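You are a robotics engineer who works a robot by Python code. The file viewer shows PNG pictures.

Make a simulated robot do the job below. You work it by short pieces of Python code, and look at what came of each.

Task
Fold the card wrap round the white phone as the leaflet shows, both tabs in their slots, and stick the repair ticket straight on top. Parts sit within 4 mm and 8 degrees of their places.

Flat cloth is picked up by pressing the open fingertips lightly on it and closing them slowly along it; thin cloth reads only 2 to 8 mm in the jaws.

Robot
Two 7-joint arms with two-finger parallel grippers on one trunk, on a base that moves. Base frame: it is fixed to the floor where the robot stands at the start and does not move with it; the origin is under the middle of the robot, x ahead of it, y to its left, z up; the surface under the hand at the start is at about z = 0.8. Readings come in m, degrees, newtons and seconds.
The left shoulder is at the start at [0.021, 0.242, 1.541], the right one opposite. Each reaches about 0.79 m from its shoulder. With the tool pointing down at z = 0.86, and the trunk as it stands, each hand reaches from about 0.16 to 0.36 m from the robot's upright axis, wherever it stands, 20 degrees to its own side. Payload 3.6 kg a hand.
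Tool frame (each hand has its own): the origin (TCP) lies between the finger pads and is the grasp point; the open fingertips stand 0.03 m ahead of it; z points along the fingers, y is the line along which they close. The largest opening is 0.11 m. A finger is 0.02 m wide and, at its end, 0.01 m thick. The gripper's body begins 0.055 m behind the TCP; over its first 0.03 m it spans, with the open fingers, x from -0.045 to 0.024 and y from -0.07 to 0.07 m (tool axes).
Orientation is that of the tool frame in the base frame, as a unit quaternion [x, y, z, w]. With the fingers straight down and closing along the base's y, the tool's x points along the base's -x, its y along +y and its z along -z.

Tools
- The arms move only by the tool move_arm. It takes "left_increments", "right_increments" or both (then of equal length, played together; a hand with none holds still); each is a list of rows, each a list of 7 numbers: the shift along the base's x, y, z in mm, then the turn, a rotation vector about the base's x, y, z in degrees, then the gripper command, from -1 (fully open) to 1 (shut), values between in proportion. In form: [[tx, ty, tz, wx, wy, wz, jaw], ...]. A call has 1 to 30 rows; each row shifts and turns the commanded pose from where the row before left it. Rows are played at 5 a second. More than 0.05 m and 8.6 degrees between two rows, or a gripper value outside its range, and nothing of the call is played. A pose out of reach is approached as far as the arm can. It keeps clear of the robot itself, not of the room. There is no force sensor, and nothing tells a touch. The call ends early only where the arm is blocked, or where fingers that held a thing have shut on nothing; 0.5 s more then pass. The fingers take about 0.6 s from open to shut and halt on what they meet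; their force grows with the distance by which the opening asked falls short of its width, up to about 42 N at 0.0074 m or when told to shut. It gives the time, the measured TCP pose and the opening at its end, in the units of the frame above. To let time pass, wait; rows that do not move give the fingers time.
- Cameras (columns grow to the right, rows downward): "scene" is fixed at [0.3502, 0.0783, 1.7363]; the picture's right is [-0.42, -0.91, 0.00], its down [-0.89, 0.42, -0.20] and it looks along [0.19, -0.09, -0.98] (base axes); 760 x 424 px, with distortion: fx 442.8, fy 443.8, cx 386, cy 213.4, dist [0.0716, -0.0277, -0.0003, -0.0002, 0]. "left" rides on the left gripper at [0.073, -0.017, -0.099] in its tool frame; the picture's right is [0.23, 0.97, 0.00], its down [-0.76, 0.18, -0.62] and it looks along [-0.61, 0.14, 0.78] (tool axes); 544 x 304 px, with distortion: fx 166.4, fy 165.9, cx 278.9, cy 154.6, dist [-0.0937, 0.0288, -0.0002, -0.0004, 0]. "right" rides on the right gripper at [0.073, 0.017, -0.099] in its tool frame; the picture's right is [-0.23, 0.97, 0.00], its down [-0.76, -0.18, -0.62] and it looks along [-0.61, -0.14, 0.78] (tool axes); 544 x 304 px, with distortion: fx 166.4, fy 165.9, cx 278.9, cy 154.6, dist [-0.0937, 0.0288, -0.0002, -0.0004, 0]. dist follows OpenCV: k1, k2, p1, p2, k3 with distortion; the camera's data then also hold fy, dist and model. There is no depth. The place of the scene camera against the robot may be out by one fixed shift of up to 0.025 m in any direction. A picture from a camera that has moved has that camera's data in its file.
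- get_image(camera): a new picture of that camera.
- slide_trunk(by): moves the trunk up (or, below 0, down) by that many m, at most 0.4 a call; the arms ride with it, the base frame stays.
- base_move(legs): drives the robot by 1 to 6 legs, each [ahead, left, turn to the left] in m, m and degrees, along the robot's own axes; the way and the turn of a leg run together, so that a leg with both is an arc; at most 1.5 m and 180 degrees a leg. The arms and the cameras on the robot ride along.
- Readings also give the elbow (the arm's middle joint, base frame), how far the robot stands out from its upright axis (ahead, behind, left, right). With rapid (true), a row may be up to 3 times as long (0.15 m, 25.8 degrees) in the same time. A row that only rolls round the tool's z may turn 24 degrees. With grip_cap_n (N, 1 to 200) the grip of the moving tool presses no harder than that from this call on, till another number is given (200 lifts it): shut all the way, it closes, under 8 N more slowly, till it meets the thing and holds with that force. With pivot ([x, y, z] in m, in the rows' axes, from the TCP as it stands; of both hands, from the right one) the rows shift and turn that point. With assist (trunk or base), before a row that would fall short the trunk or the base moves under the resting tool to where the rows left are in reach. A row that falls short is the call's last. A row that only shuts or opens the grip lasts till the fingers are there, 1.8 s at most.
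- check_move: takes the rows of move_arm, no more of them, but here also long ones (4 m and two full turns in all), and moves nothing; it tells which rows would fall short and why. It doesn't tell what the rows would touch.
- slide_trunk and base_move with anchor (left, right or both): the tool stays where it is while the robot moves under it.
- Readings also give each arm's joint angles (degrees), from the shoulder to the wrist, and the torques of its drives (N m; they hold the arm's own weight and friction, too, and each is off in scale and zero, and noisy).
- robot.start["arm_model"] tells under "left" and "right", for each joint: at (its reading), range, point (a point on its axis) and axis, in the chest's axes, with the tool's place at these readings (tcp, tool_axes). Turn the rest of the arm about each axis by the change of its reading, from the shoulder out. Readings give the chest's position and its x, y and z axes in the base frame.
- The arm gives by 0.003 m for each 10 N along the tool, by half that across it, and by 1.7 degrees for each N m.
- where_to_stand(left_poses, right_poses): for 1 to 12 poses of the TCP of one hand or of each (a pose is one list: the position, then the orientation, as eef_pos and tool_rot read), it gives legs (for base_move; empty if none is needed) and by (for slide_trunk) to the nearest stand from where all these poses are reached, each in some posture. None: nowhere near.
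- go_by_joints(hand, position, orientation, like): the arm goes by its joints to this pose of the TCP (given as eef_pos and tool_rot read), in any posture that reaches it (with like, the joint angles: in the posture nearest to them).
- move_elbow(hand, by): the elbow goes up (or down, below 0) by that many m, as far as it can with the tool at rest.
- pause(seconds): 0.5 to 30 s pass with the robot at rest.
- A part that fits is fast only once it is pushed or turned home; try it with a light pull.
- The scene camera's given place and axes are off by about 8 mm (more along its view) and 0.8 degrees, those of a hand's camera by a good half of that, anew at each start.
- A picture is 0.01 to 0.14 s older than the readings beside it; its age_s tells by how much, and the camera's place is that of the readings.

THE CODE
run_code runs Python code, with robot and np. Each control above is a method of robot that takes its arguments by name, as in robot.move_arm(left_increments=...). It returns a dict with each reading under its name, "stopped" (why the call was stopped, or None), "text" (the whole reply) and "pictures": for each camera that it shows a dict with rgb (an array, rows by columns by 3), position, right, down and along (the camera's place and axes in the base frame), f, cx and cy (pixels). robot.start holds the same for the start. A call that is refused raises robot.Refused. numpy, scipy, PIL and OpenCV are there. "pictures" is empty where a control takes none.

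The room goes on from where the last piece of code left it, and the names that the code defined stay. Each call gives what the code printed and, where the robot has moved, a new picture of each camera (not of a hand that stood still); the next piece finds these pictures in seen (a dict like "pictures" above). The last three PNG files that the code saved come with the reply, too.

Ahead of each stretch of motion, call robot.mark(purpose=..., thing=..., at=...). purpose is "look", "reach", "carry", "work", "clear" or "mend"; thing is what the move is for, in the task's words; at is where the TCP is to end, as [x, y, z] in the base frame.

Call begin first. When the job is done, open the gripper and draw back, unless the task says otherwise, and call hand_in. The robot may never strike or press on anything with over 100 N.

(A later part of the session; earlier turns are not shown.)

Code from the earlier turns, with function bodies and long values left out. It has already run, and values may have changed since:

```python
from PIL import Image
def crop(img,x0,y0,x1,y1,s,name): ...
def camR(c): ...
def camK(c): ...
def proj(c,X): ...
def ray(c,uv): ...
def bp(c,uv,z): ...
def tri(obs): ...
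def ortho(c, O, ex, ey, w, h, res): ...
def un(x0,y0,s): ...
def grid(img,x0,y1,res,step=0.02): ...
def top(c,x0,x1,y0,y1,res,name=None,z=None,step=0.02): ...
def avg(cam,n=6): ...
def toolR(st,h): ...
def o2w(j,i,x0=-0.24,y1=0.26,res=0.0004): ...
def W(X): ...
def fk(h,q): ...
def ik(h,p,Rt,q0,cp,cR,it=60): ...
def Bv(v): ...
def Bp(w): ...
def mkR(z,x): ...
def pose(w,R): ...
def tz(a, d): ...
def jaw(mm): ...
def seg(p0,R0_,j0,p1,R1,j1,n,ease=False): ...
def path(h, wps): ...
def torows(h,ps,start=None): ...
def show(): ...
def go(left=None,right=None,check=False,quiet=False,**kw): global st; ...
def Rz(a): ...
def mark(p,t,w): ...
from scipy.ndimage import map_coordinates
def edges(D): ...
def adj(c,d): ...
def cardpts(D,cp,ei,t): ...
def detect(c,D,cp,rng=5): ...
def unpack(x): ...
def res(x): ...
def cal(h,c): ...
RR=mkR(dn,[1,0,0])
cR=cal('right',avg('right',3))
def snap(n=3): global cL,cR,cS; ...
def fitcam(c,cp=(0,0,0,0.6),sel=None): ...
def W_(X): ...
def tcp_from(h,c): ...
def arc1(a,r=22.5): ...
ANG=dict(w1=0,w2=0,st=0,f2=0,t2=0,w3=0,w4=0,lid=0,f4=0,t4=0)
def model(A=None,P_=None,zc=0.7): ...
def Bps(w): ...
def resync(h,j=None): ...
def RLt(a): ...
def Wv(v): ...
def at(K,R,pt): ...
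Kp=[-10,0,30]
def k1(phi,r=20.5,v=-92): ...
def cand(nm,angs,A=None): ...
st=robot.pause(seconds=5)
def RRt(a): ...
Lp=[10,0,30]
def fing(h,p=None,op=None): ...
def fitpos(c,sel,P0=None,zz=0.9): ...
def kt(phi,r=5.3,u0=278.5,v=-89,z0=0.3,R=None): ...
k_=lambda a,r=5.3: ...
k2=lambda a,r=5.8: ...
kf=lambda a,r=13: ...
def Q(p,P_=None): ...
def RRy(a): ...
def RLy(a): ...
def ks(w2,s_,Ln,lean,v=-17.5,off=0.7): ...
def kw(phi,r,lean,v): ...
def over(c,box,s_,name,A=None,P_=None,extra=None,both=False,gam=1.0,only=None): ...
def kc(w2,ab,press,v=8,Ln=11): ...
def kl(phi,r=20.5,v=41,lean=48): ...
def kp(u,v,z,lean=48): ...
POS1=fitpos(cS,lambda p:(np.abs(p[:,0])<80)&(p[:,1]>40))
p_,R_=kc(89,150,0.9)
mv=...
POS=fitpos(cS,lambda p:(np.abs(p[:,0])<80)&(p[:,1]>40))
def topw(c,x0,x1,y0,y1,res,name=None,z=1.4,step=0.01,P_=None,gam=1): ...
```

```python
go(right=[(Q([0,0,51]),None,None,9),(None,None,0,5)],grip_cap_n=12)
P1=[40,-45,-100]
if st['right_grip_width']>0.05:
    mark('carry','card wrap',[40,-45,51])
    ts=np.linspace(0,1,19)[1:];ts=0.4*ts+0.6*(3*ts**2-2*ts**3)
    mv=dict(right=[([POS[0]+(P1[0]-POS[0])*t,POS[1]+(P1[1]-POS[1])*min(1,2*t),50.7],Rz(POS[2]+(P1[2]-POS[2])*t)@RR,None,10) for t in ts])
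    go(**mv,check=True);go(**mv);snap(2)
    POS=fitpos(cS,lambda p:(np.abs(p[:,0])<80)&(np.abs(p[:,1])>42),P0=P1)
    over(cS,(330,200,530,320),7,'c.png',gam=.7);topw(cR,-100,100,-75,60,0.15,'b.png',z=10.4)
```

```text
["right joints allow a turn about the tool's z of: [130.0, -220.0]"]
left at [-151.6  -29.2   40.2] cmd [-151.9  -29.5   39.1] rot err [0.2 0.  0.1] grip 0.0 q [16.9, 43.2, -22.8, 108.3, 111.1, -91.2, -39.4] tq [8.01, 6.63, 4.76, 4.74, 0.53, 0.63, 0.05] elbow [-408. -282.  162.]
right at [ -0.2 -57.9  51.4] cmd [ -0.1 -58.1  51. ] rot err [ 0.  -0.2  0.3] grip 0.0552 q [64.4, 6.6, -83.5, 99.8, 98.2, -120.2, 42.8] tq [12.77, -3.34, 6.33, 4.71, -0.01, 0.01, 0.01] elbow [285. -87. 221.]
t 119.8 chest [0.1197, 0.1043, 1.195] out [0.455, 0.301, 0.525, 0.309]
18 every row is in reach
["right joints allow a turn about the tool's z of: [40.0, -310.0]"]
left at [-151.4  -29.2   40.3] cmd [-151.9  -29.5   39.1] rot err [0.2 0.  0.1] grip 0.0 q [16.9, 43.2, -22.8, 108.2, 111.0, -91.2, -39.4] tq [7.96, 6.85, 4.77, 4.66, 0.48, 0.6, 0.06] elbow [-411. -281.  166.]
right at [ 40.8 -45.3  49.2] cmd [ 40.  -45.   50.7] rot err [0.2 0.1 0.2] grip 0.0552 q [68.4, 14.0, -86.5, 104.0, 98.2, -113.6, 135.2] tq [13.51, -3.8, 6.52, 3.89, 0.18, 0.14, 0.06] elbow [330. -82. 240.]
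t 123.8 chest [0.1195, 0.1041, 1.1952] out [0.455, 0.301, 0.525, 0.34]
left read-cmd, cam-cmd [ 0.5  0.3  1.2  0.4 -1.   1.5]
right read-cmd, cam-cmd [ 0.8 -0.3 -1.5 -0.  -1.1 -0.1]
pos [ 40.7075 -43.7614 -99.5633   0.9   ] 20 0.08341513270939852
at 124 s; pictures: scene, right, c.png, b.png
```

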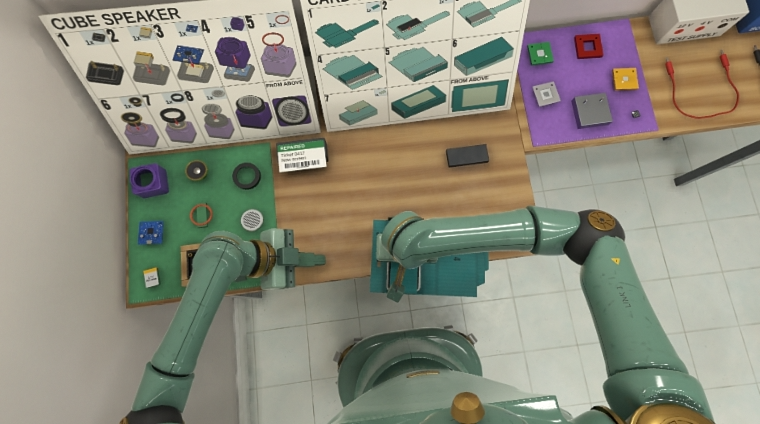

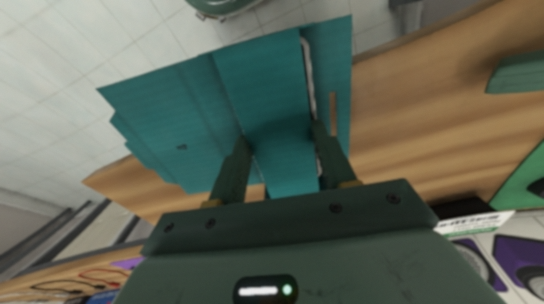

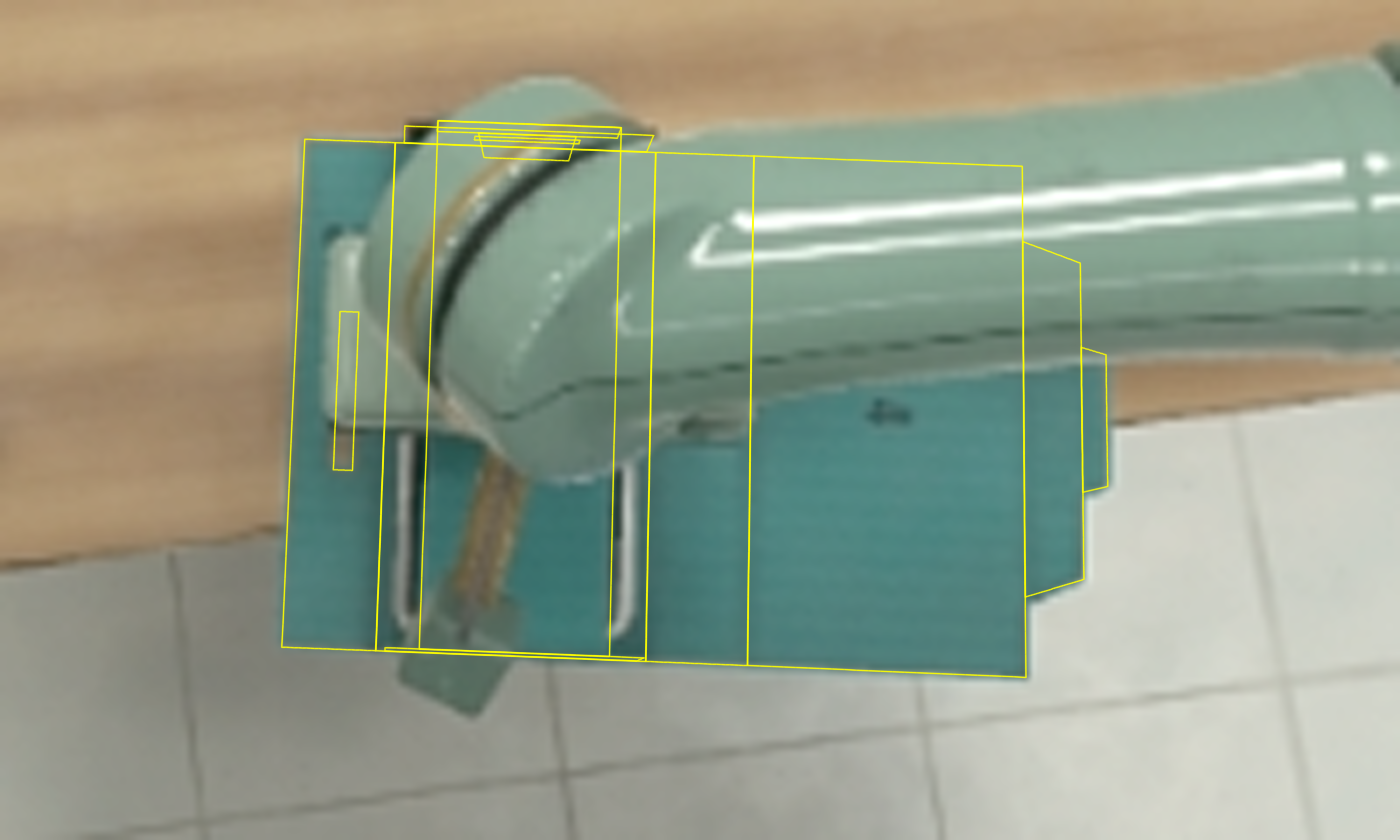

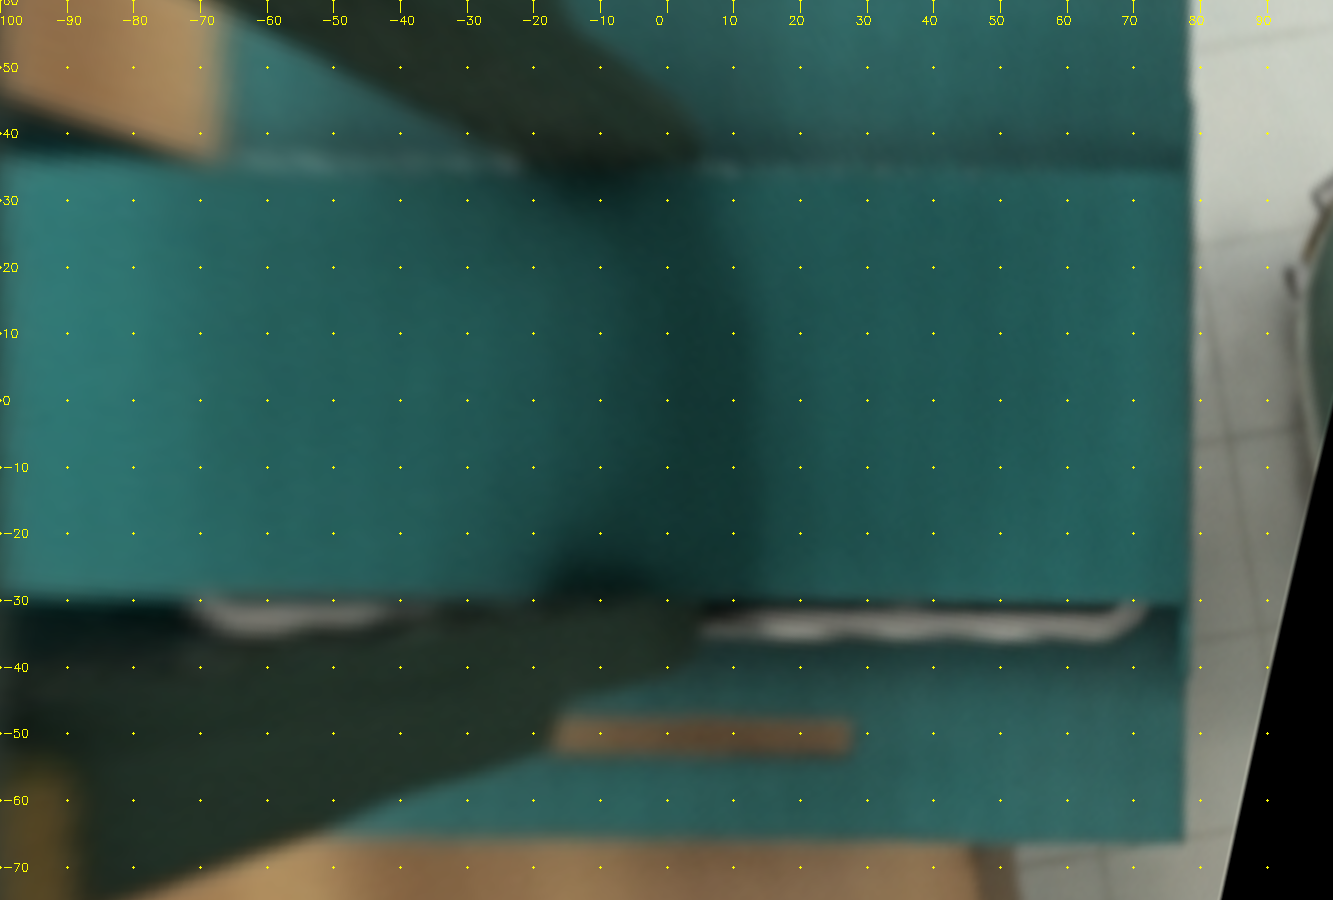

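```python
def Q2(p): return Q([-p[1],p[0],p[2]])
def RL2(a): return Rz(POS[2]+90)@RLt(a)
def RR2(a): return Rz(POS[2]+90)@RRt(a)
def k3(phi,r=22,b=-68,lean=45):
    a=np.radians(phi);return at(Q2([-41.0-r*np.cos(a),b,0.3+r*np.sin(a)]),RL2(lean),Kp),RL2(lean)
mark('reach','card wrap flap 3',k3(-24,23)[0])
mv=dict(left=[(*k3(27,50,-68,41),None,25),(*k3(-3,36,-68,41),None,13),(*k3(-19,29,-68,41),None,12)])
go(**mv,check=True);go(**mv,quiet=True)
mark('work','card wrap flap 3',k3(92)[0])
mv=dict(left=[(*k3(a,r,-68,ln),None,9) for a,r,ln in[(-24,23,41),(-10,22,41),(5,22,42),(20,22,43),(35,22,44),(50,22,45),(65,22,45),(78,22,45),(87,22,45),(93,22,45)]])
go(**mv,check=True);go(**mv);snap(2)
ANG['w3']=94
over(cL,(220,85,440,205),6,'a.png',gam=.6,only=['w3','w3s','w1','w2']);over(cR,(240,0,380,200),5,'b.png',gam=.6,only=['w3','w3s','w1','w2']);over(cS,(350,205,450,315),9,'c.png',gam=.7)
```

```text
8 every row is in reach
["left joints allow a turn about the tool's z of: [140.0, -200.0]"]
10 every row is in reach
["left joints allow a turn about the tool's z of: [140.0, -200.0]"]
left at [-38.  -98.3  37.9] cmd [-37.8 -99.5  36.4] rot err [ 0. -0.  0.] grip 0.0 q [15.5, 33.5, -34.7, 120.0, 95.7, -91.1, -27.2] tq [6.68, 1.49, 3.51, 5.74, 0.66, 1.08, 0.04] elbow [-362. -287.  127.]
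right at [ 41.1 -45.1  49.1] cmd [ 40.  -45.   50.7] rot err [ 0.2 -0.1  0.5] grip 0.0552 q [68.4, 14.0, -86.6, 103.9, 98.2, -113.7, 134.8] tq [12.83, -4.38, 7.63, 4.39, 0.15, 0.66, 0.1] elbow [330. -82. 240.]
t 128.5 chest [0.1195, 0.1041, 1.1955] out [0.434, 0.301, 0.475, 0.34]
left read-cmd, cam-cmd [-0.2  1.2  1.5 -0.4  0.3 -0.4]
right read-cmd, cam-cmd [ 1.1 -0.1 -1.6  0.7 -1.  -0.8]
at 129 s; pictures: scene, left, a.png, b.png, c.png
```

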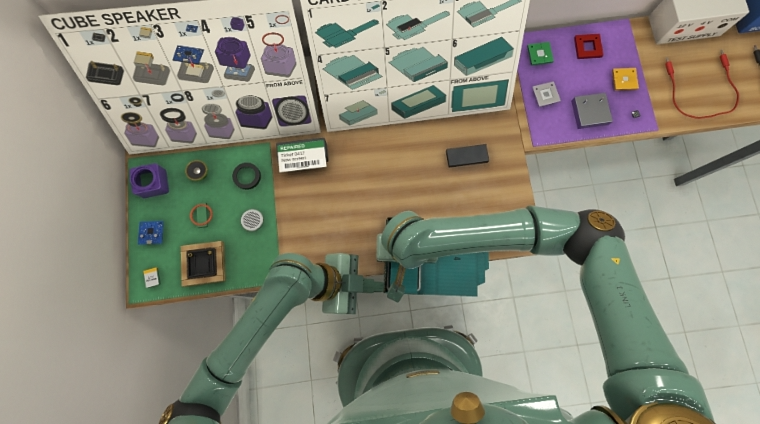

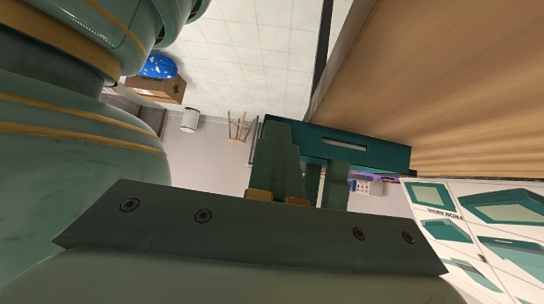

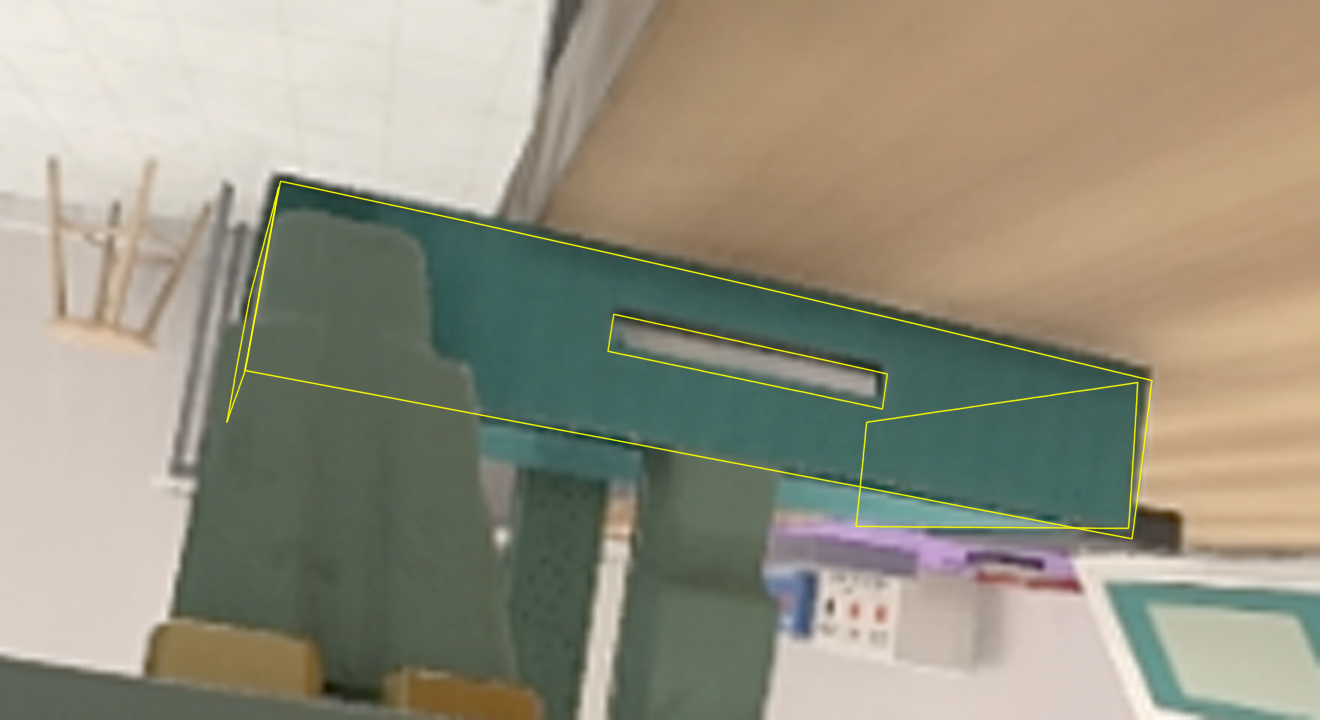

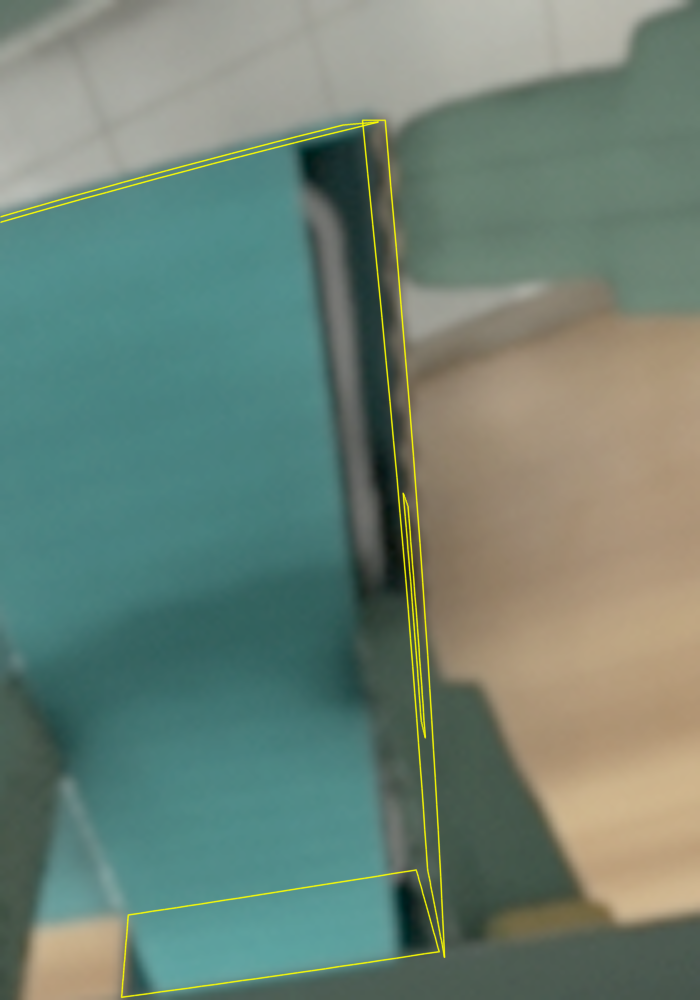

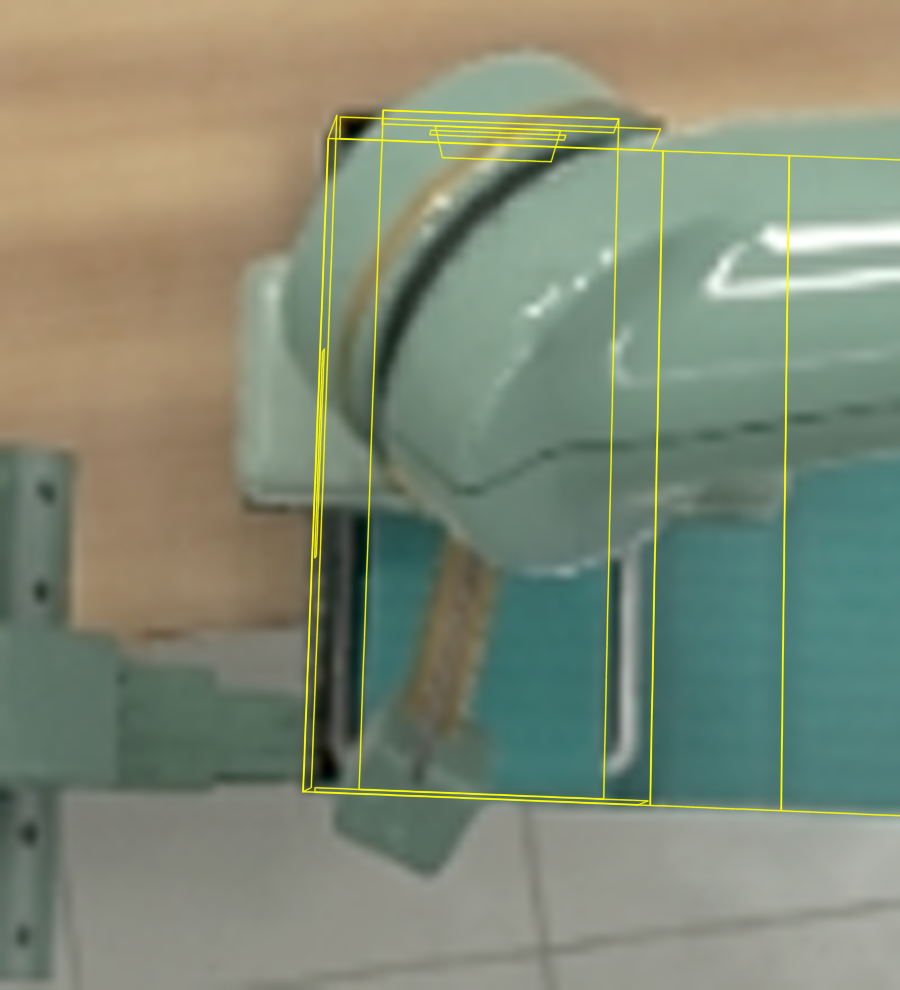

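```python
def k4(phi,r,a0,lean,b=-17.5):
    a=np.radians(phi);return at(Q2([a0-1.4+r*np.cos(a),b,-0.6+r*np.sin(a)]),RR2(lean),Kp),RR2(lean)
def lp(a,b,z,lean=38): return at(Q2([a,b,z]),RL2(lean),Lp),RL2(lean)
mark('clear','card wrap flap 3',k3(40,38)[0])
go(left=[(*k3(a,r),None,10) for a,r in[(72,22),(50,23),(38,30),(38,39)]],quiet=True)
go(right=[(None,None,70,5)],grip_cap_n=30,quiet=True)
mark('reach','card wrap tab 4',k4(0,18,171.6,35)[0])
mv=dict(right=[([42,-45,75],Rz(-95)@RR,None,14),([130,-60,85],Rz(-60)@RRt(8),0,25),(*k4(50,45,171.6,30),0,25),(*k4(-2,18,171.6,35),None,12)],
        left=[(*lp(-90,-60,48,42),None,7),(*lp(70,10,50),None,22),(*lp(150,37,22),None,20),(*lp(163.5,37,7),None,10)])
go(**mv,check=True);go(**mv);snap(2)
ANG['w3']=47
POS=fitpos(cS,lambda p:(np.abs(p[:,0])<80)&(p[:,1]>42))
over(cL,(130,70,330,190),7,'a.png',extra=fing('right'));topw(cS,-70,70,130,210,0.11,'b.png');over(cR,(180,70,380,200),7,'c.png')
```

```text
["left joints allow a turn about the tool's z of: [140.0, -200.0]"]
["right joints allow a turn about the tool's z of: [40.0, -310.0]"]
23 every row is in reach
["left joints allow a turn about the tool's z of: [160.0, -100.0]", "right joints allow a turn about the tool's z of: [190.0, -140.0]"]
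left at [198.8 -32.1  37.3] cmd [197.6 -32.7  36.8] rot err [-0.2 -0.1 -0.1] grip 0.0 q [39.5, -4.9, -54.6, 83.4, 75.3, -90.9, -14.1] tq [11.41, -6.29, 2.99, 5.82, 0.22, 0.72, 0.03] elbow [-156. -171.  138.]
right at [248.5 -96.3  15.3] cmd [248.4 -96.5  17.6] rot err [-0.2  0.1  0.4] grip 0.0004 q [37.4, 70.6, -69.3, 124.3, 86.4, -47.1, -25.0] tq [7.31, 6.89, 5.5, 4.68, 0.26, 0.47, 0.01] elbow [ 563. -282.  285.]
t 135.3 chest [0.1211, 0.1022, 1.1951] out [0.463, 0.301, 0.302, 0.597]
left read-cmd, cam-cmd [ 1.2  0.6  0.5 -0.3 -0.5 -0. ]
right read-cmd, cam-cmd [ 0.1  0.2 -2.3 -1.4  0.3 -0.4]
pos [  40.7849  -43.7751 -102.5964    0.9   ] 2 1.0850257442171496e-07
at 135 s; pictures: scene, right, left, a.png, b.png, c.png
```

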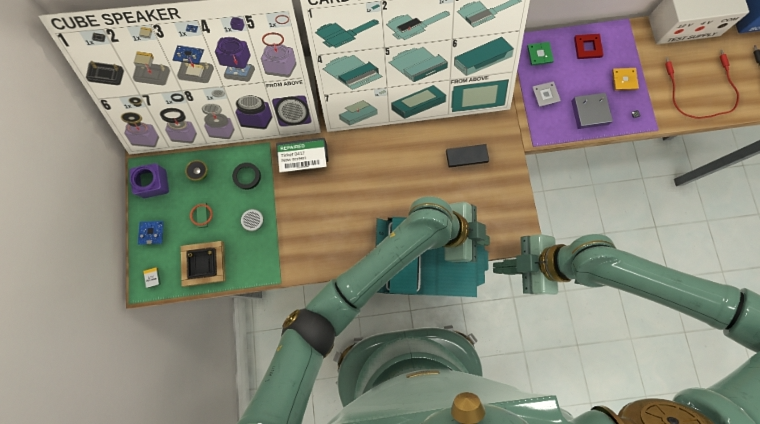

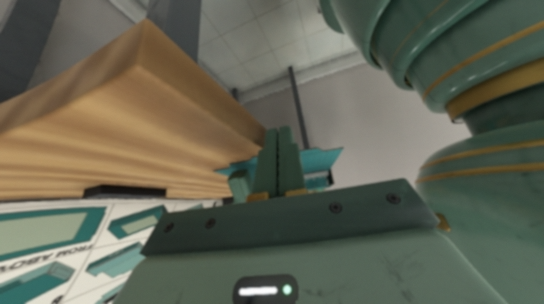

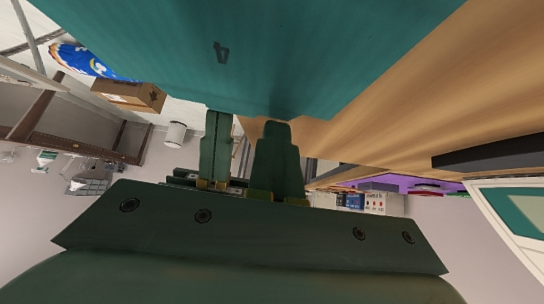

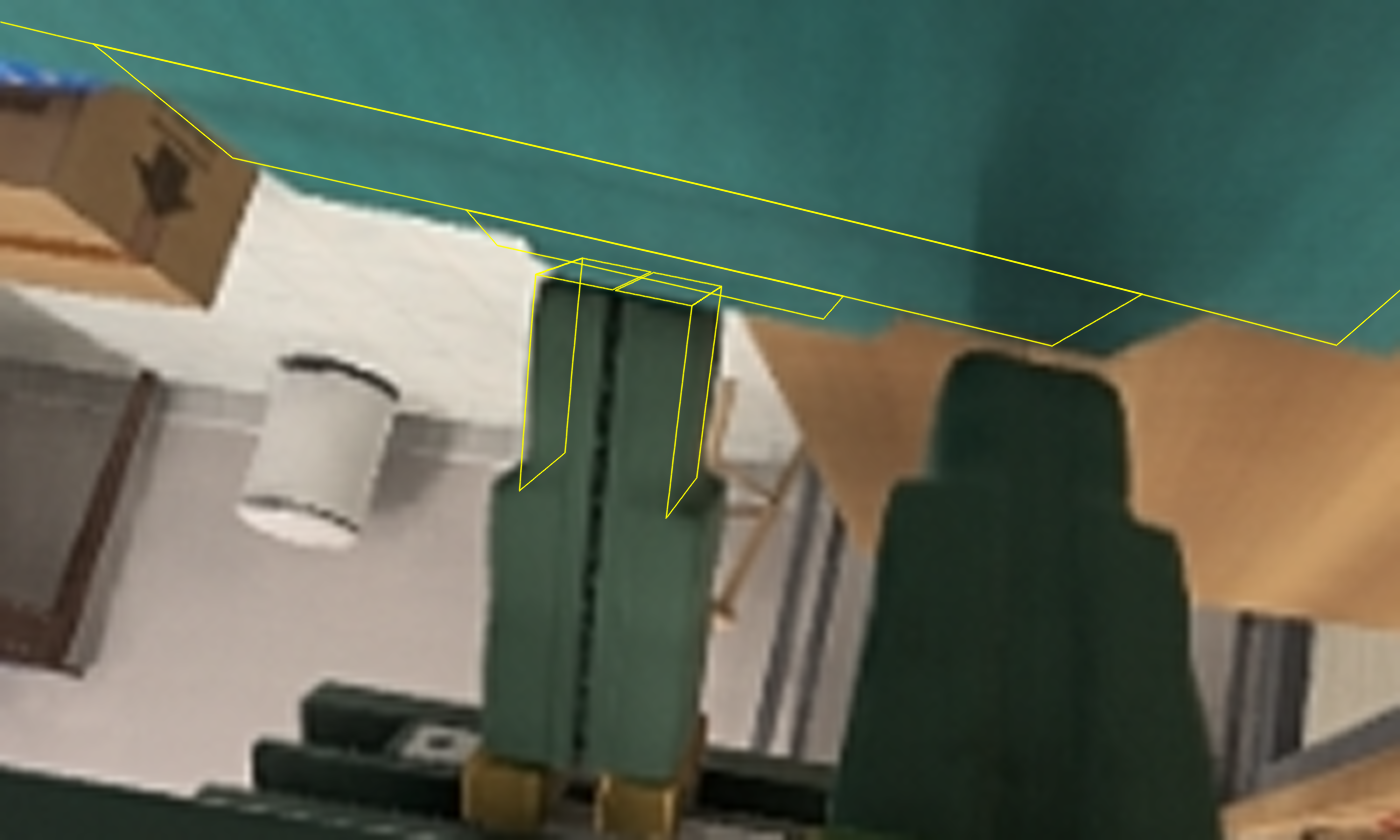

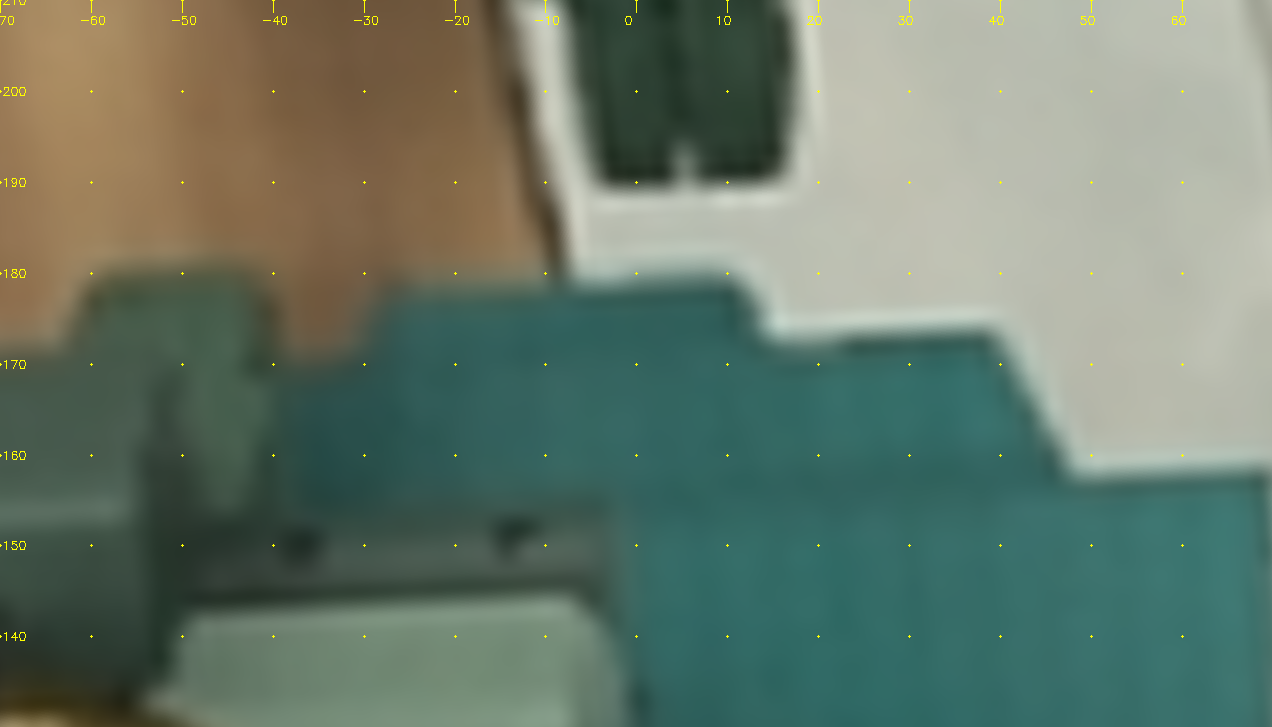

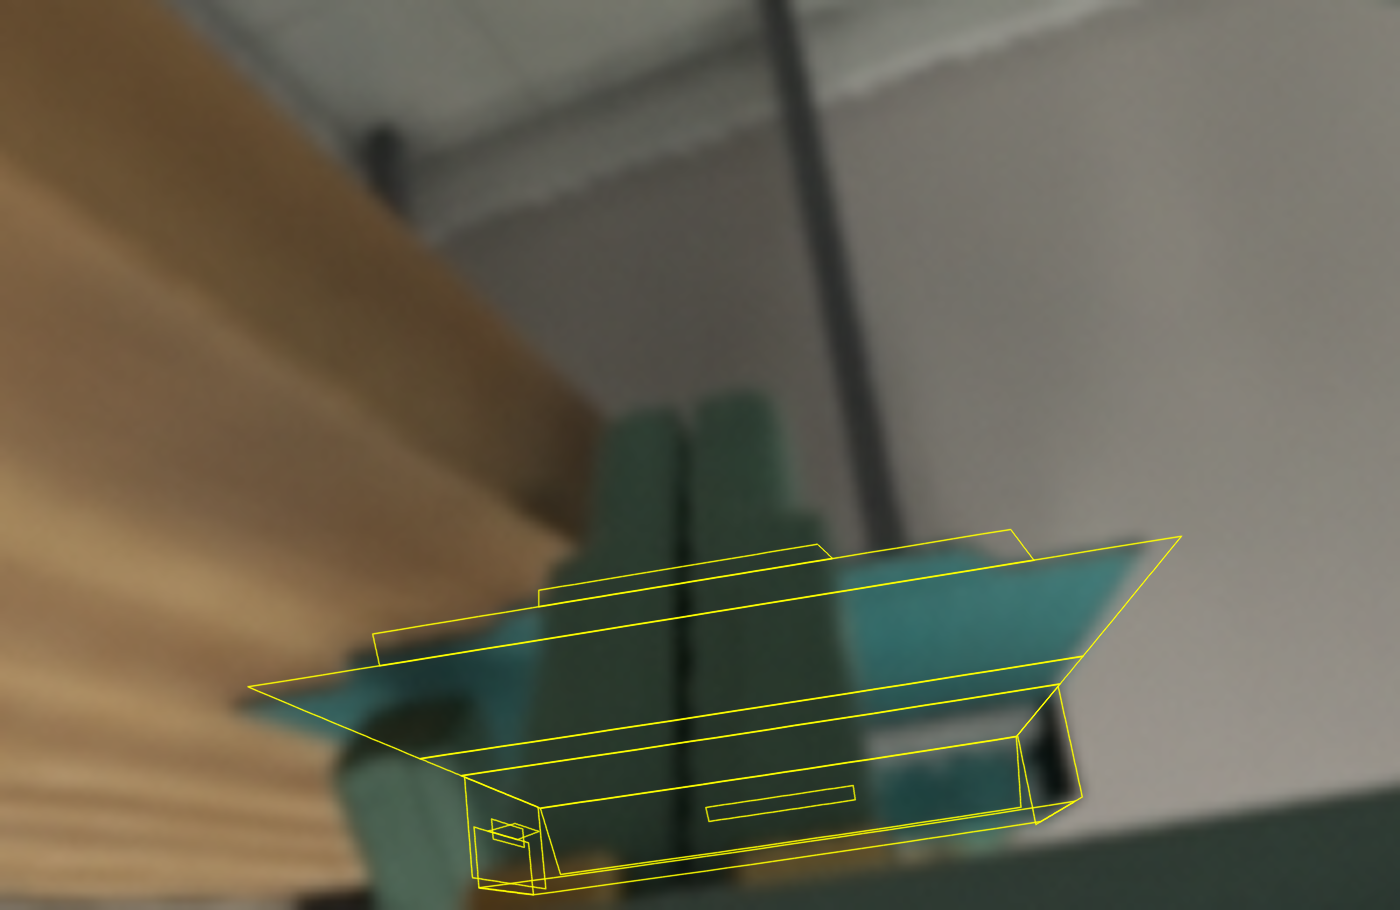

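```python
def detect(c,D,cp,rng=5):
    E=edges(D);ei=[];t=[]
    for i,(p,q) in enumerate(E):
        Ln=np.linalg.norm(p-q)
        if Ln<12:continue
        for s_ in np.arange(4,Ln-3.9,3):ei.append(i);t.append(s_/Ln)
    ei=np.array(ei);t=np.array(t)
    u=proj(c,cardpts(D,cp,ei,t));u2=proj(c,cardpts(D,cp,ei,t+0.01));d=u2-u;d/=np.linalg.norm(d,axis=1)[:,None]+1e-12
    n=np.c_[-d[:,1],d[:,0]];n=n*(1 if True else -1)
    im=c['rgb'].astype(float);F=im[...,0]-im[...,2]
    ss=np.arange(-rng-2,rng+2.01,0.1);out=[]
    for k in range(len(u)):
        q=u[k]+ss[:,None]*n[k]
        if q.min()<1 or q[:,0].max()>F.shape[1]-2 or q[:,1].max()>F.shape[0]-2:continue
        v=map_coordinates(F,[q[:,1],q[:,0]],order=1);vr=map_coordinates(im[...,0],[q[:,1],q[:,0]],order=1)
        g=vr[20:]-vr[:-20];i=int(np.argmax(g[10:-10]))+20
        if v[i-20]>-30 or vr[i:i+21].max()<115:continue
        mid=(vr[i-20]+vr[i:i+21].max())/2;j=i-20+np.argmax(vr[i-20:i+21]>mid)
        out.append((ei[k],t[k],*(u[k]+(ss[j]-.05)*n[k]),*n[k]))
    return np.array(out)
POS=fitpos(cS,lambda p:(np.abs(p[:,0])<80)&(p[:,1]>42),P0=[40.7,-43.8,-99.6])
over(cL,(130,70,330,190),7,'a.png',extra=fing('right'));topw(cS,-70,70,130,210,0.11,'b.png');over(cS,(350,200,520,310),8,'c.png')
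```

```text
pos [ 40.7863 -44.1605 -99.7399   0.9   ] 59 0.08176893305108901
at 135 s; pictures: a.png, b.png, c.png
```

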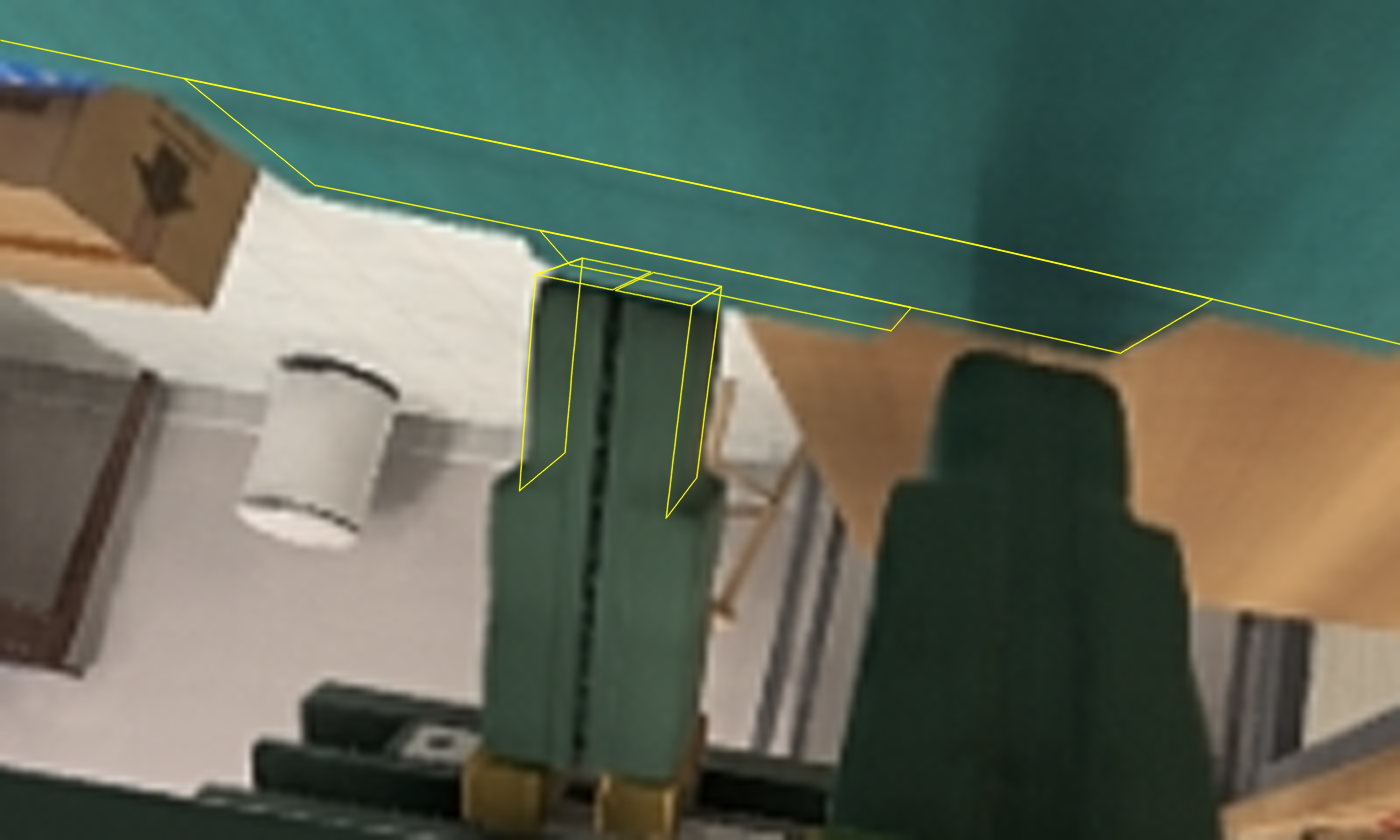

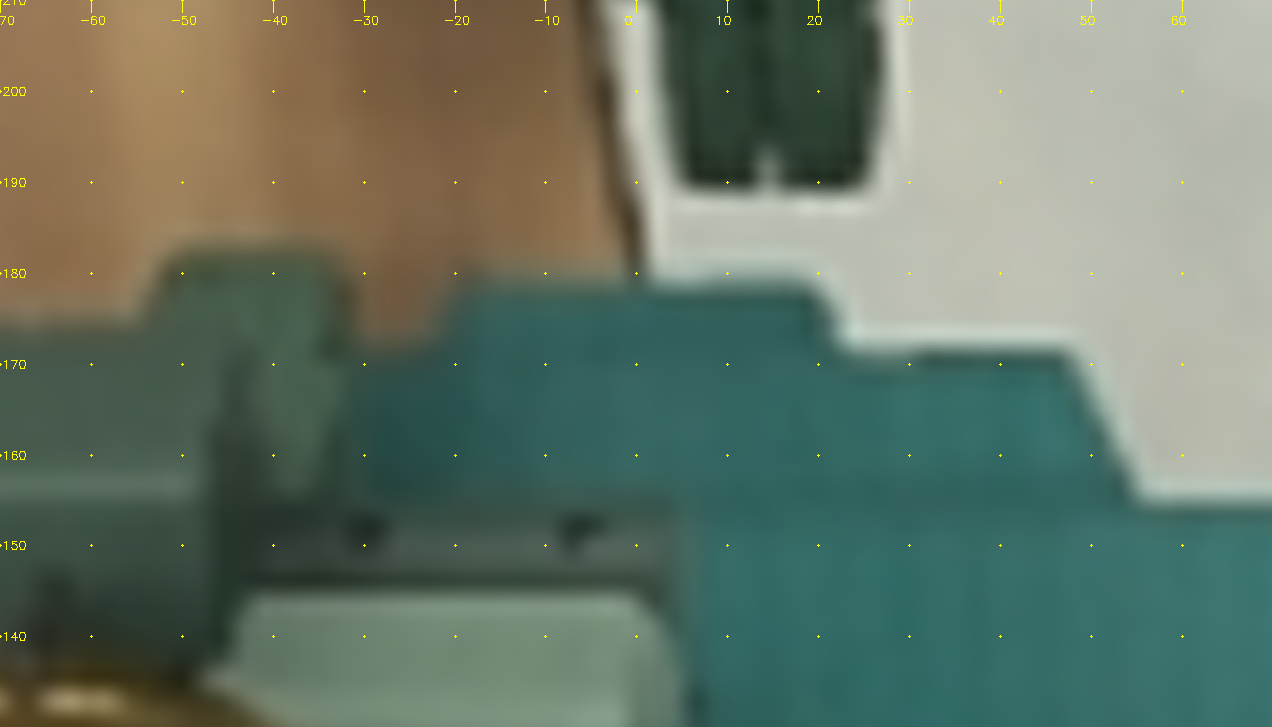

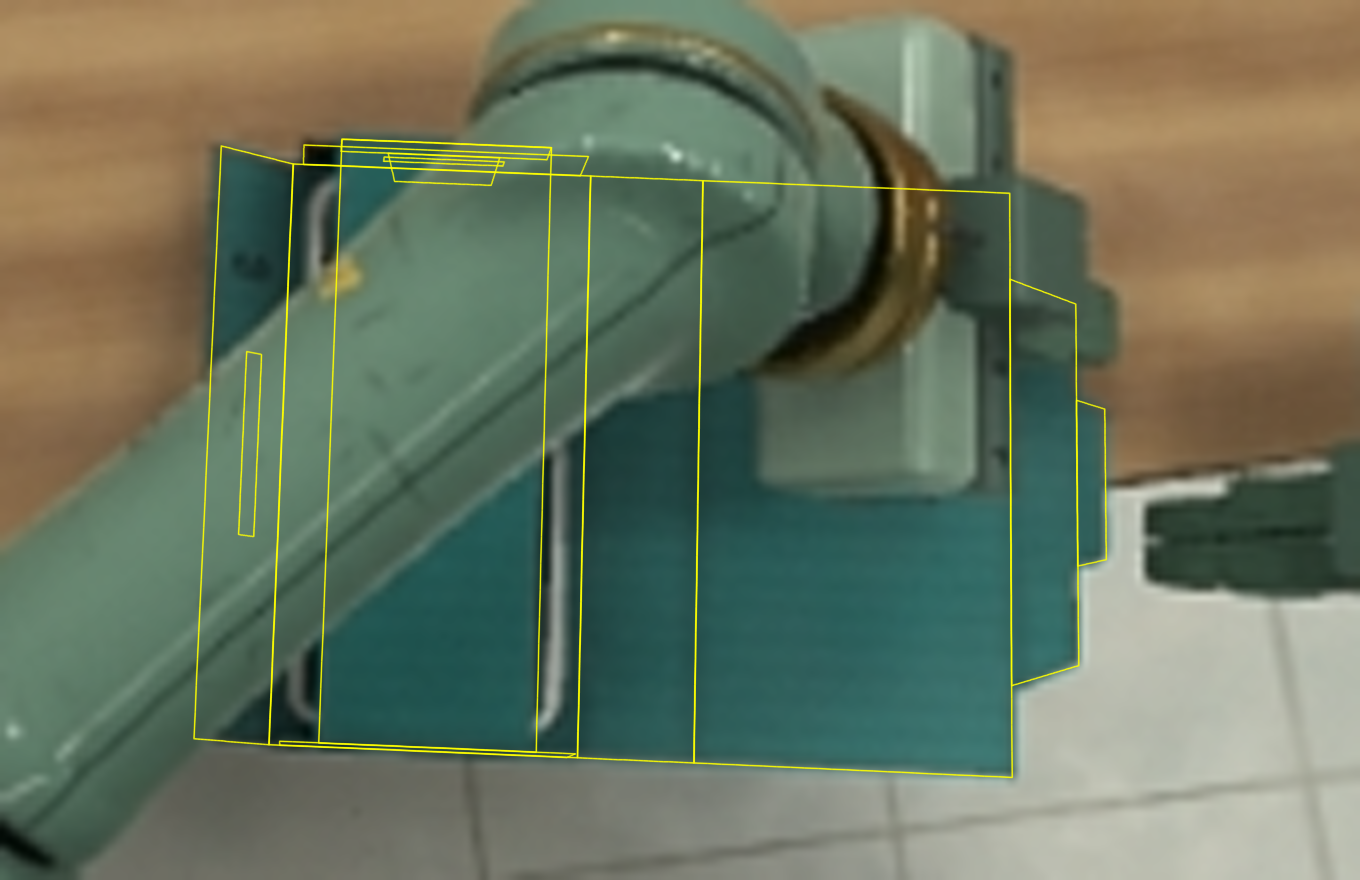

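```python
def k4(phi,r,a0,lean,b=-20,z0=0.5):
    a=np.radians(phi);return at(Q2([a0-1.5+r*np.cos(a),b,z0+r*np.sin(a)]),RR2(lean),Kp),RR2(lean)
mark('work','card wrap tab 4',k4(156,5.8,171.6,17)[0])
go(left=[(*lp(163.5,35,2),None,6),(*lp(163.5,35,-2.5),None,2.5)],right=[(*k4(-35,12,171.6,35),None,4)],quiet=True)
go(right=[(*k4(a,r,171.6,ln),None,5) for a,r,ln in[(-50,8,35),(-15,5.4,35),(10,5.3,34),(35,5.3,32),(60,5.3,29),(80,5.4,26)]]);snap(2)
over(cL,(180,95,300,165),11,'a.png',A=dict(t4=88),extra=fing('right'));topw(cS,-50,50,140,200,0.1,'b.png');
```

```text
["left joints allow a turn about the tool's z of: [160.0, -90.0]", "right joints allow a turn about the tool's z of: [190.0, -150.0]"]
["right joints allow a turn about the tool's z of: [170.0, -170.0]"]
left at [197.1 -34.4  31.1] cmd [197.4 -35.5  27.3] rot err [-0.1 -0.2  0.1] grip 0.0 q [38.7, -4.5, -54.8, 83.4, 74.6, -89.9, -15.1] tq [8.54, -4.56, 1.59, 3.79, -0.3, 0.32, 0.02] elbow [-155. -178.  135.]
right at [228.4 -96.5  28.4] cmd [227.8 -96.6  28.4] rot err [0.2 0.1 0.1] grip 0.0004 q [42.2, 65.1, -70.3, 129.4, 78.9, -64.5, -3.1] tq [8.68, 3.84, 5.85, 5.75, 0.38, 0.74, 0.05] elbow [ 550. -256.  270.]
t 138.0 chest [0.1207, 0.1024, 1.1951] out [0.46, 0.301, 0.302, 0.581]
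left read-cmd, cam-cmd [-0.3  1.1  3.8 -0.7 -0.5  3.9]
right read-cmd, cam-cmd [ 0.7  0.   0.  -0.2  1.7  0.4]
at 138 s; pictures: scene, right, left, a.png, b.png
```

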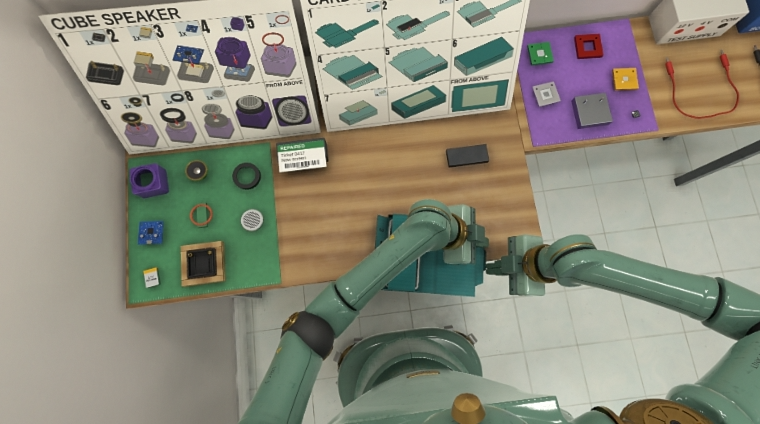

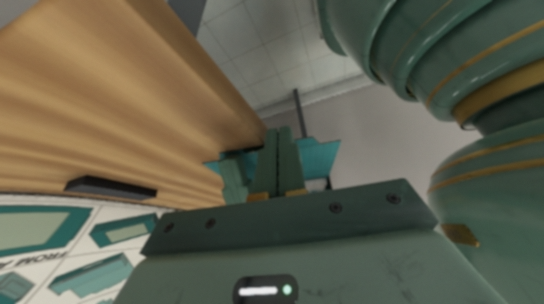

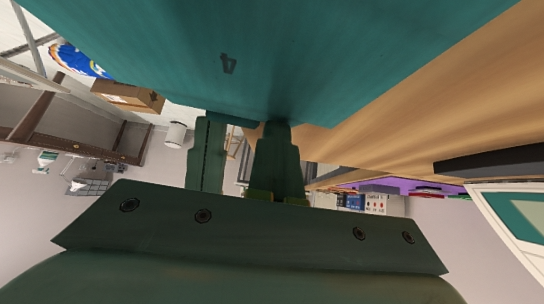

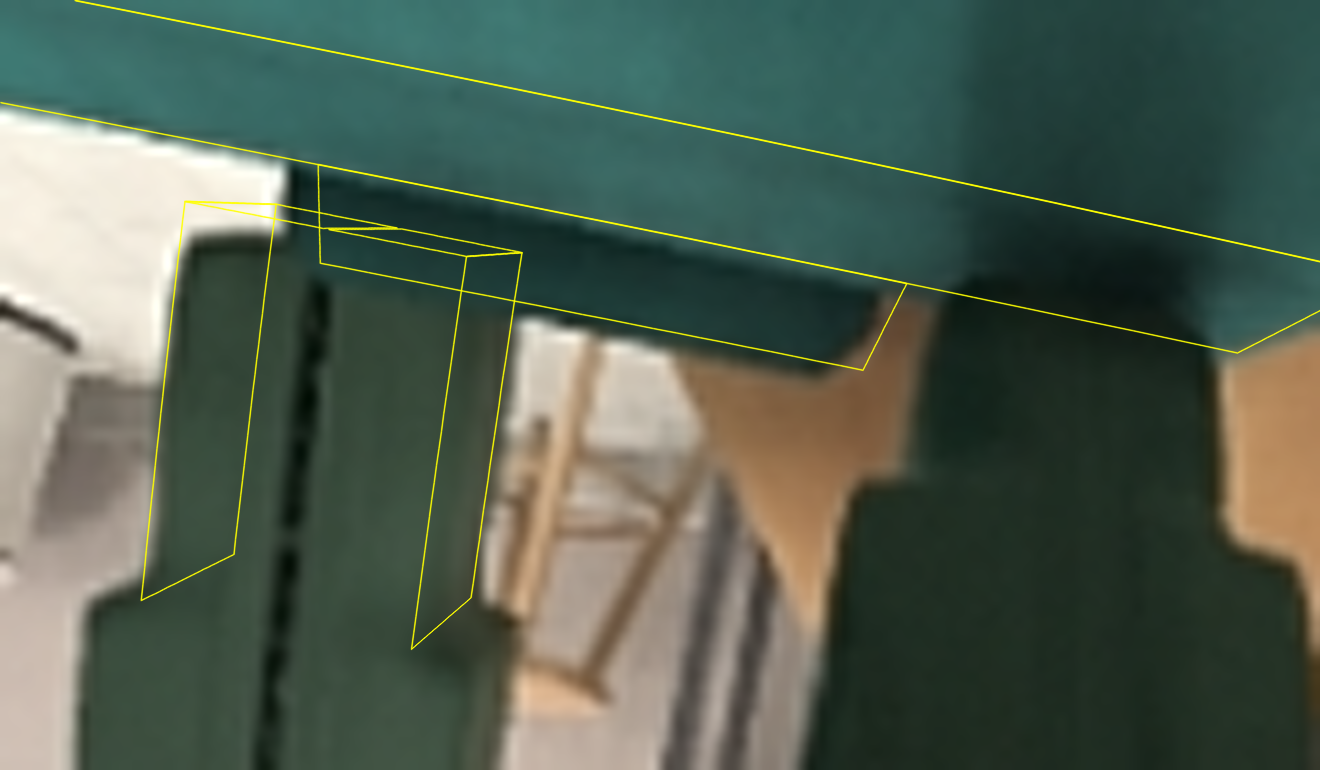

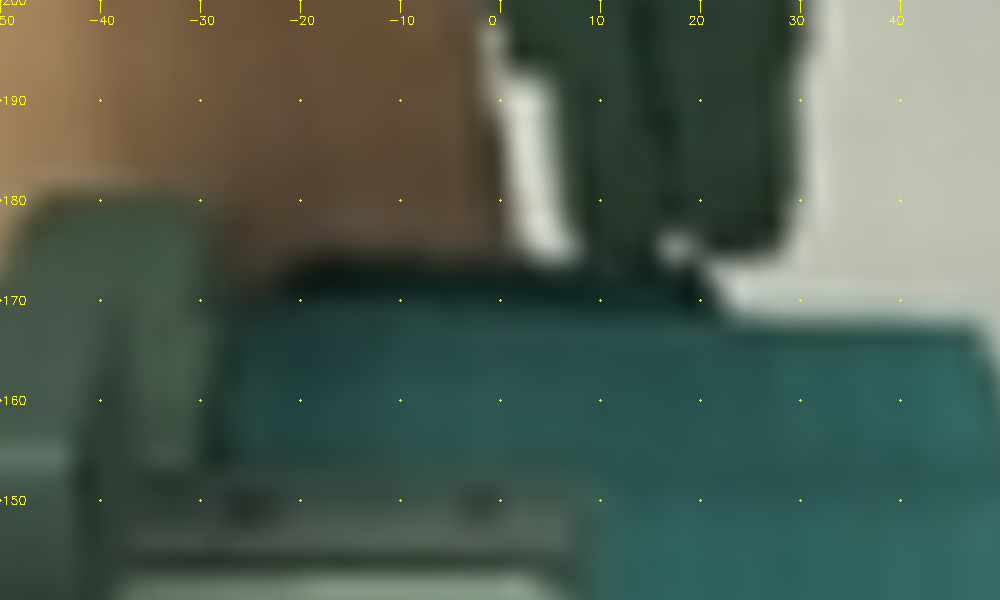

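```python
SEL=lambda p:(np.abs(p[:,0])<80)&(p[:,1]>42)&(p[:,1]<172)
POS=fitpos(cS,SEL,P0=[40.3,-37.5,-102.2])
go(right=[(*k4(a,r,171.6,ln,-17.5,0.2),None,5) for a,r,ln in[(75,5.8,24),(95,5.6,22),(117,5.6,19),(137,5.7,17),(157,5.8,16)]]);snap(2)
POS=fitpos(cS,SEL)
over(cL,(180,95,300,165),11,'a.png',A=dict(t4=163),extra=fing('right'));topw(cS,-50,50,140,200,0.1,'b.png');
```

```text
pos [  39.5596  -38.5042 -101.558     0.9   ] 47 0.09284518640829809
["right joints allow a turn about the tool's z of: [160.0, -190.0]"]
left at [197.1 -34.4  31.1] cmd [197.4 -35.5  27.3] rot err [-0.1 -0.2  0.1] grip 0.0 q [38.7, -4.5, -54.8, 83.4, 74.6, -89.9, -15.1] tq [8.81, -4.29, 1.55, 4.0, -0.11, 0.29, 0.03] elbow [-155. -178.  135.]
right at [216.3 -91.5  29.4] cmd [215.  -92.2  28.5] rot err [-0.1  0.   0.1] grip 0.0004 q [47.9, 57.3, -73.6, 129.8, 79.8, -83.1, 14.1] tq [7.99, 2.24, 5.2, 4.64, 0.07, 0.6, 0.03] elbow [ 528. -225.  250.]
t 139.3 chest [0.1207, 0.1026, 1.1951] out [0.46, 0.301, 0.303, 0.556]
left read-cmd, cam-cmd [-0.3  1.1  3.8 -0.7 -0.5  3.9]
right read-cmd, cam-cmd [1.3 0.7 0.9 0.6 0.1 0.5]
pos [  39.4714  -38.3755 -101.567     0.9   ] 41 0.09115585715843456
at 139 s; pictures: scene, right, a.png, b.png
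```

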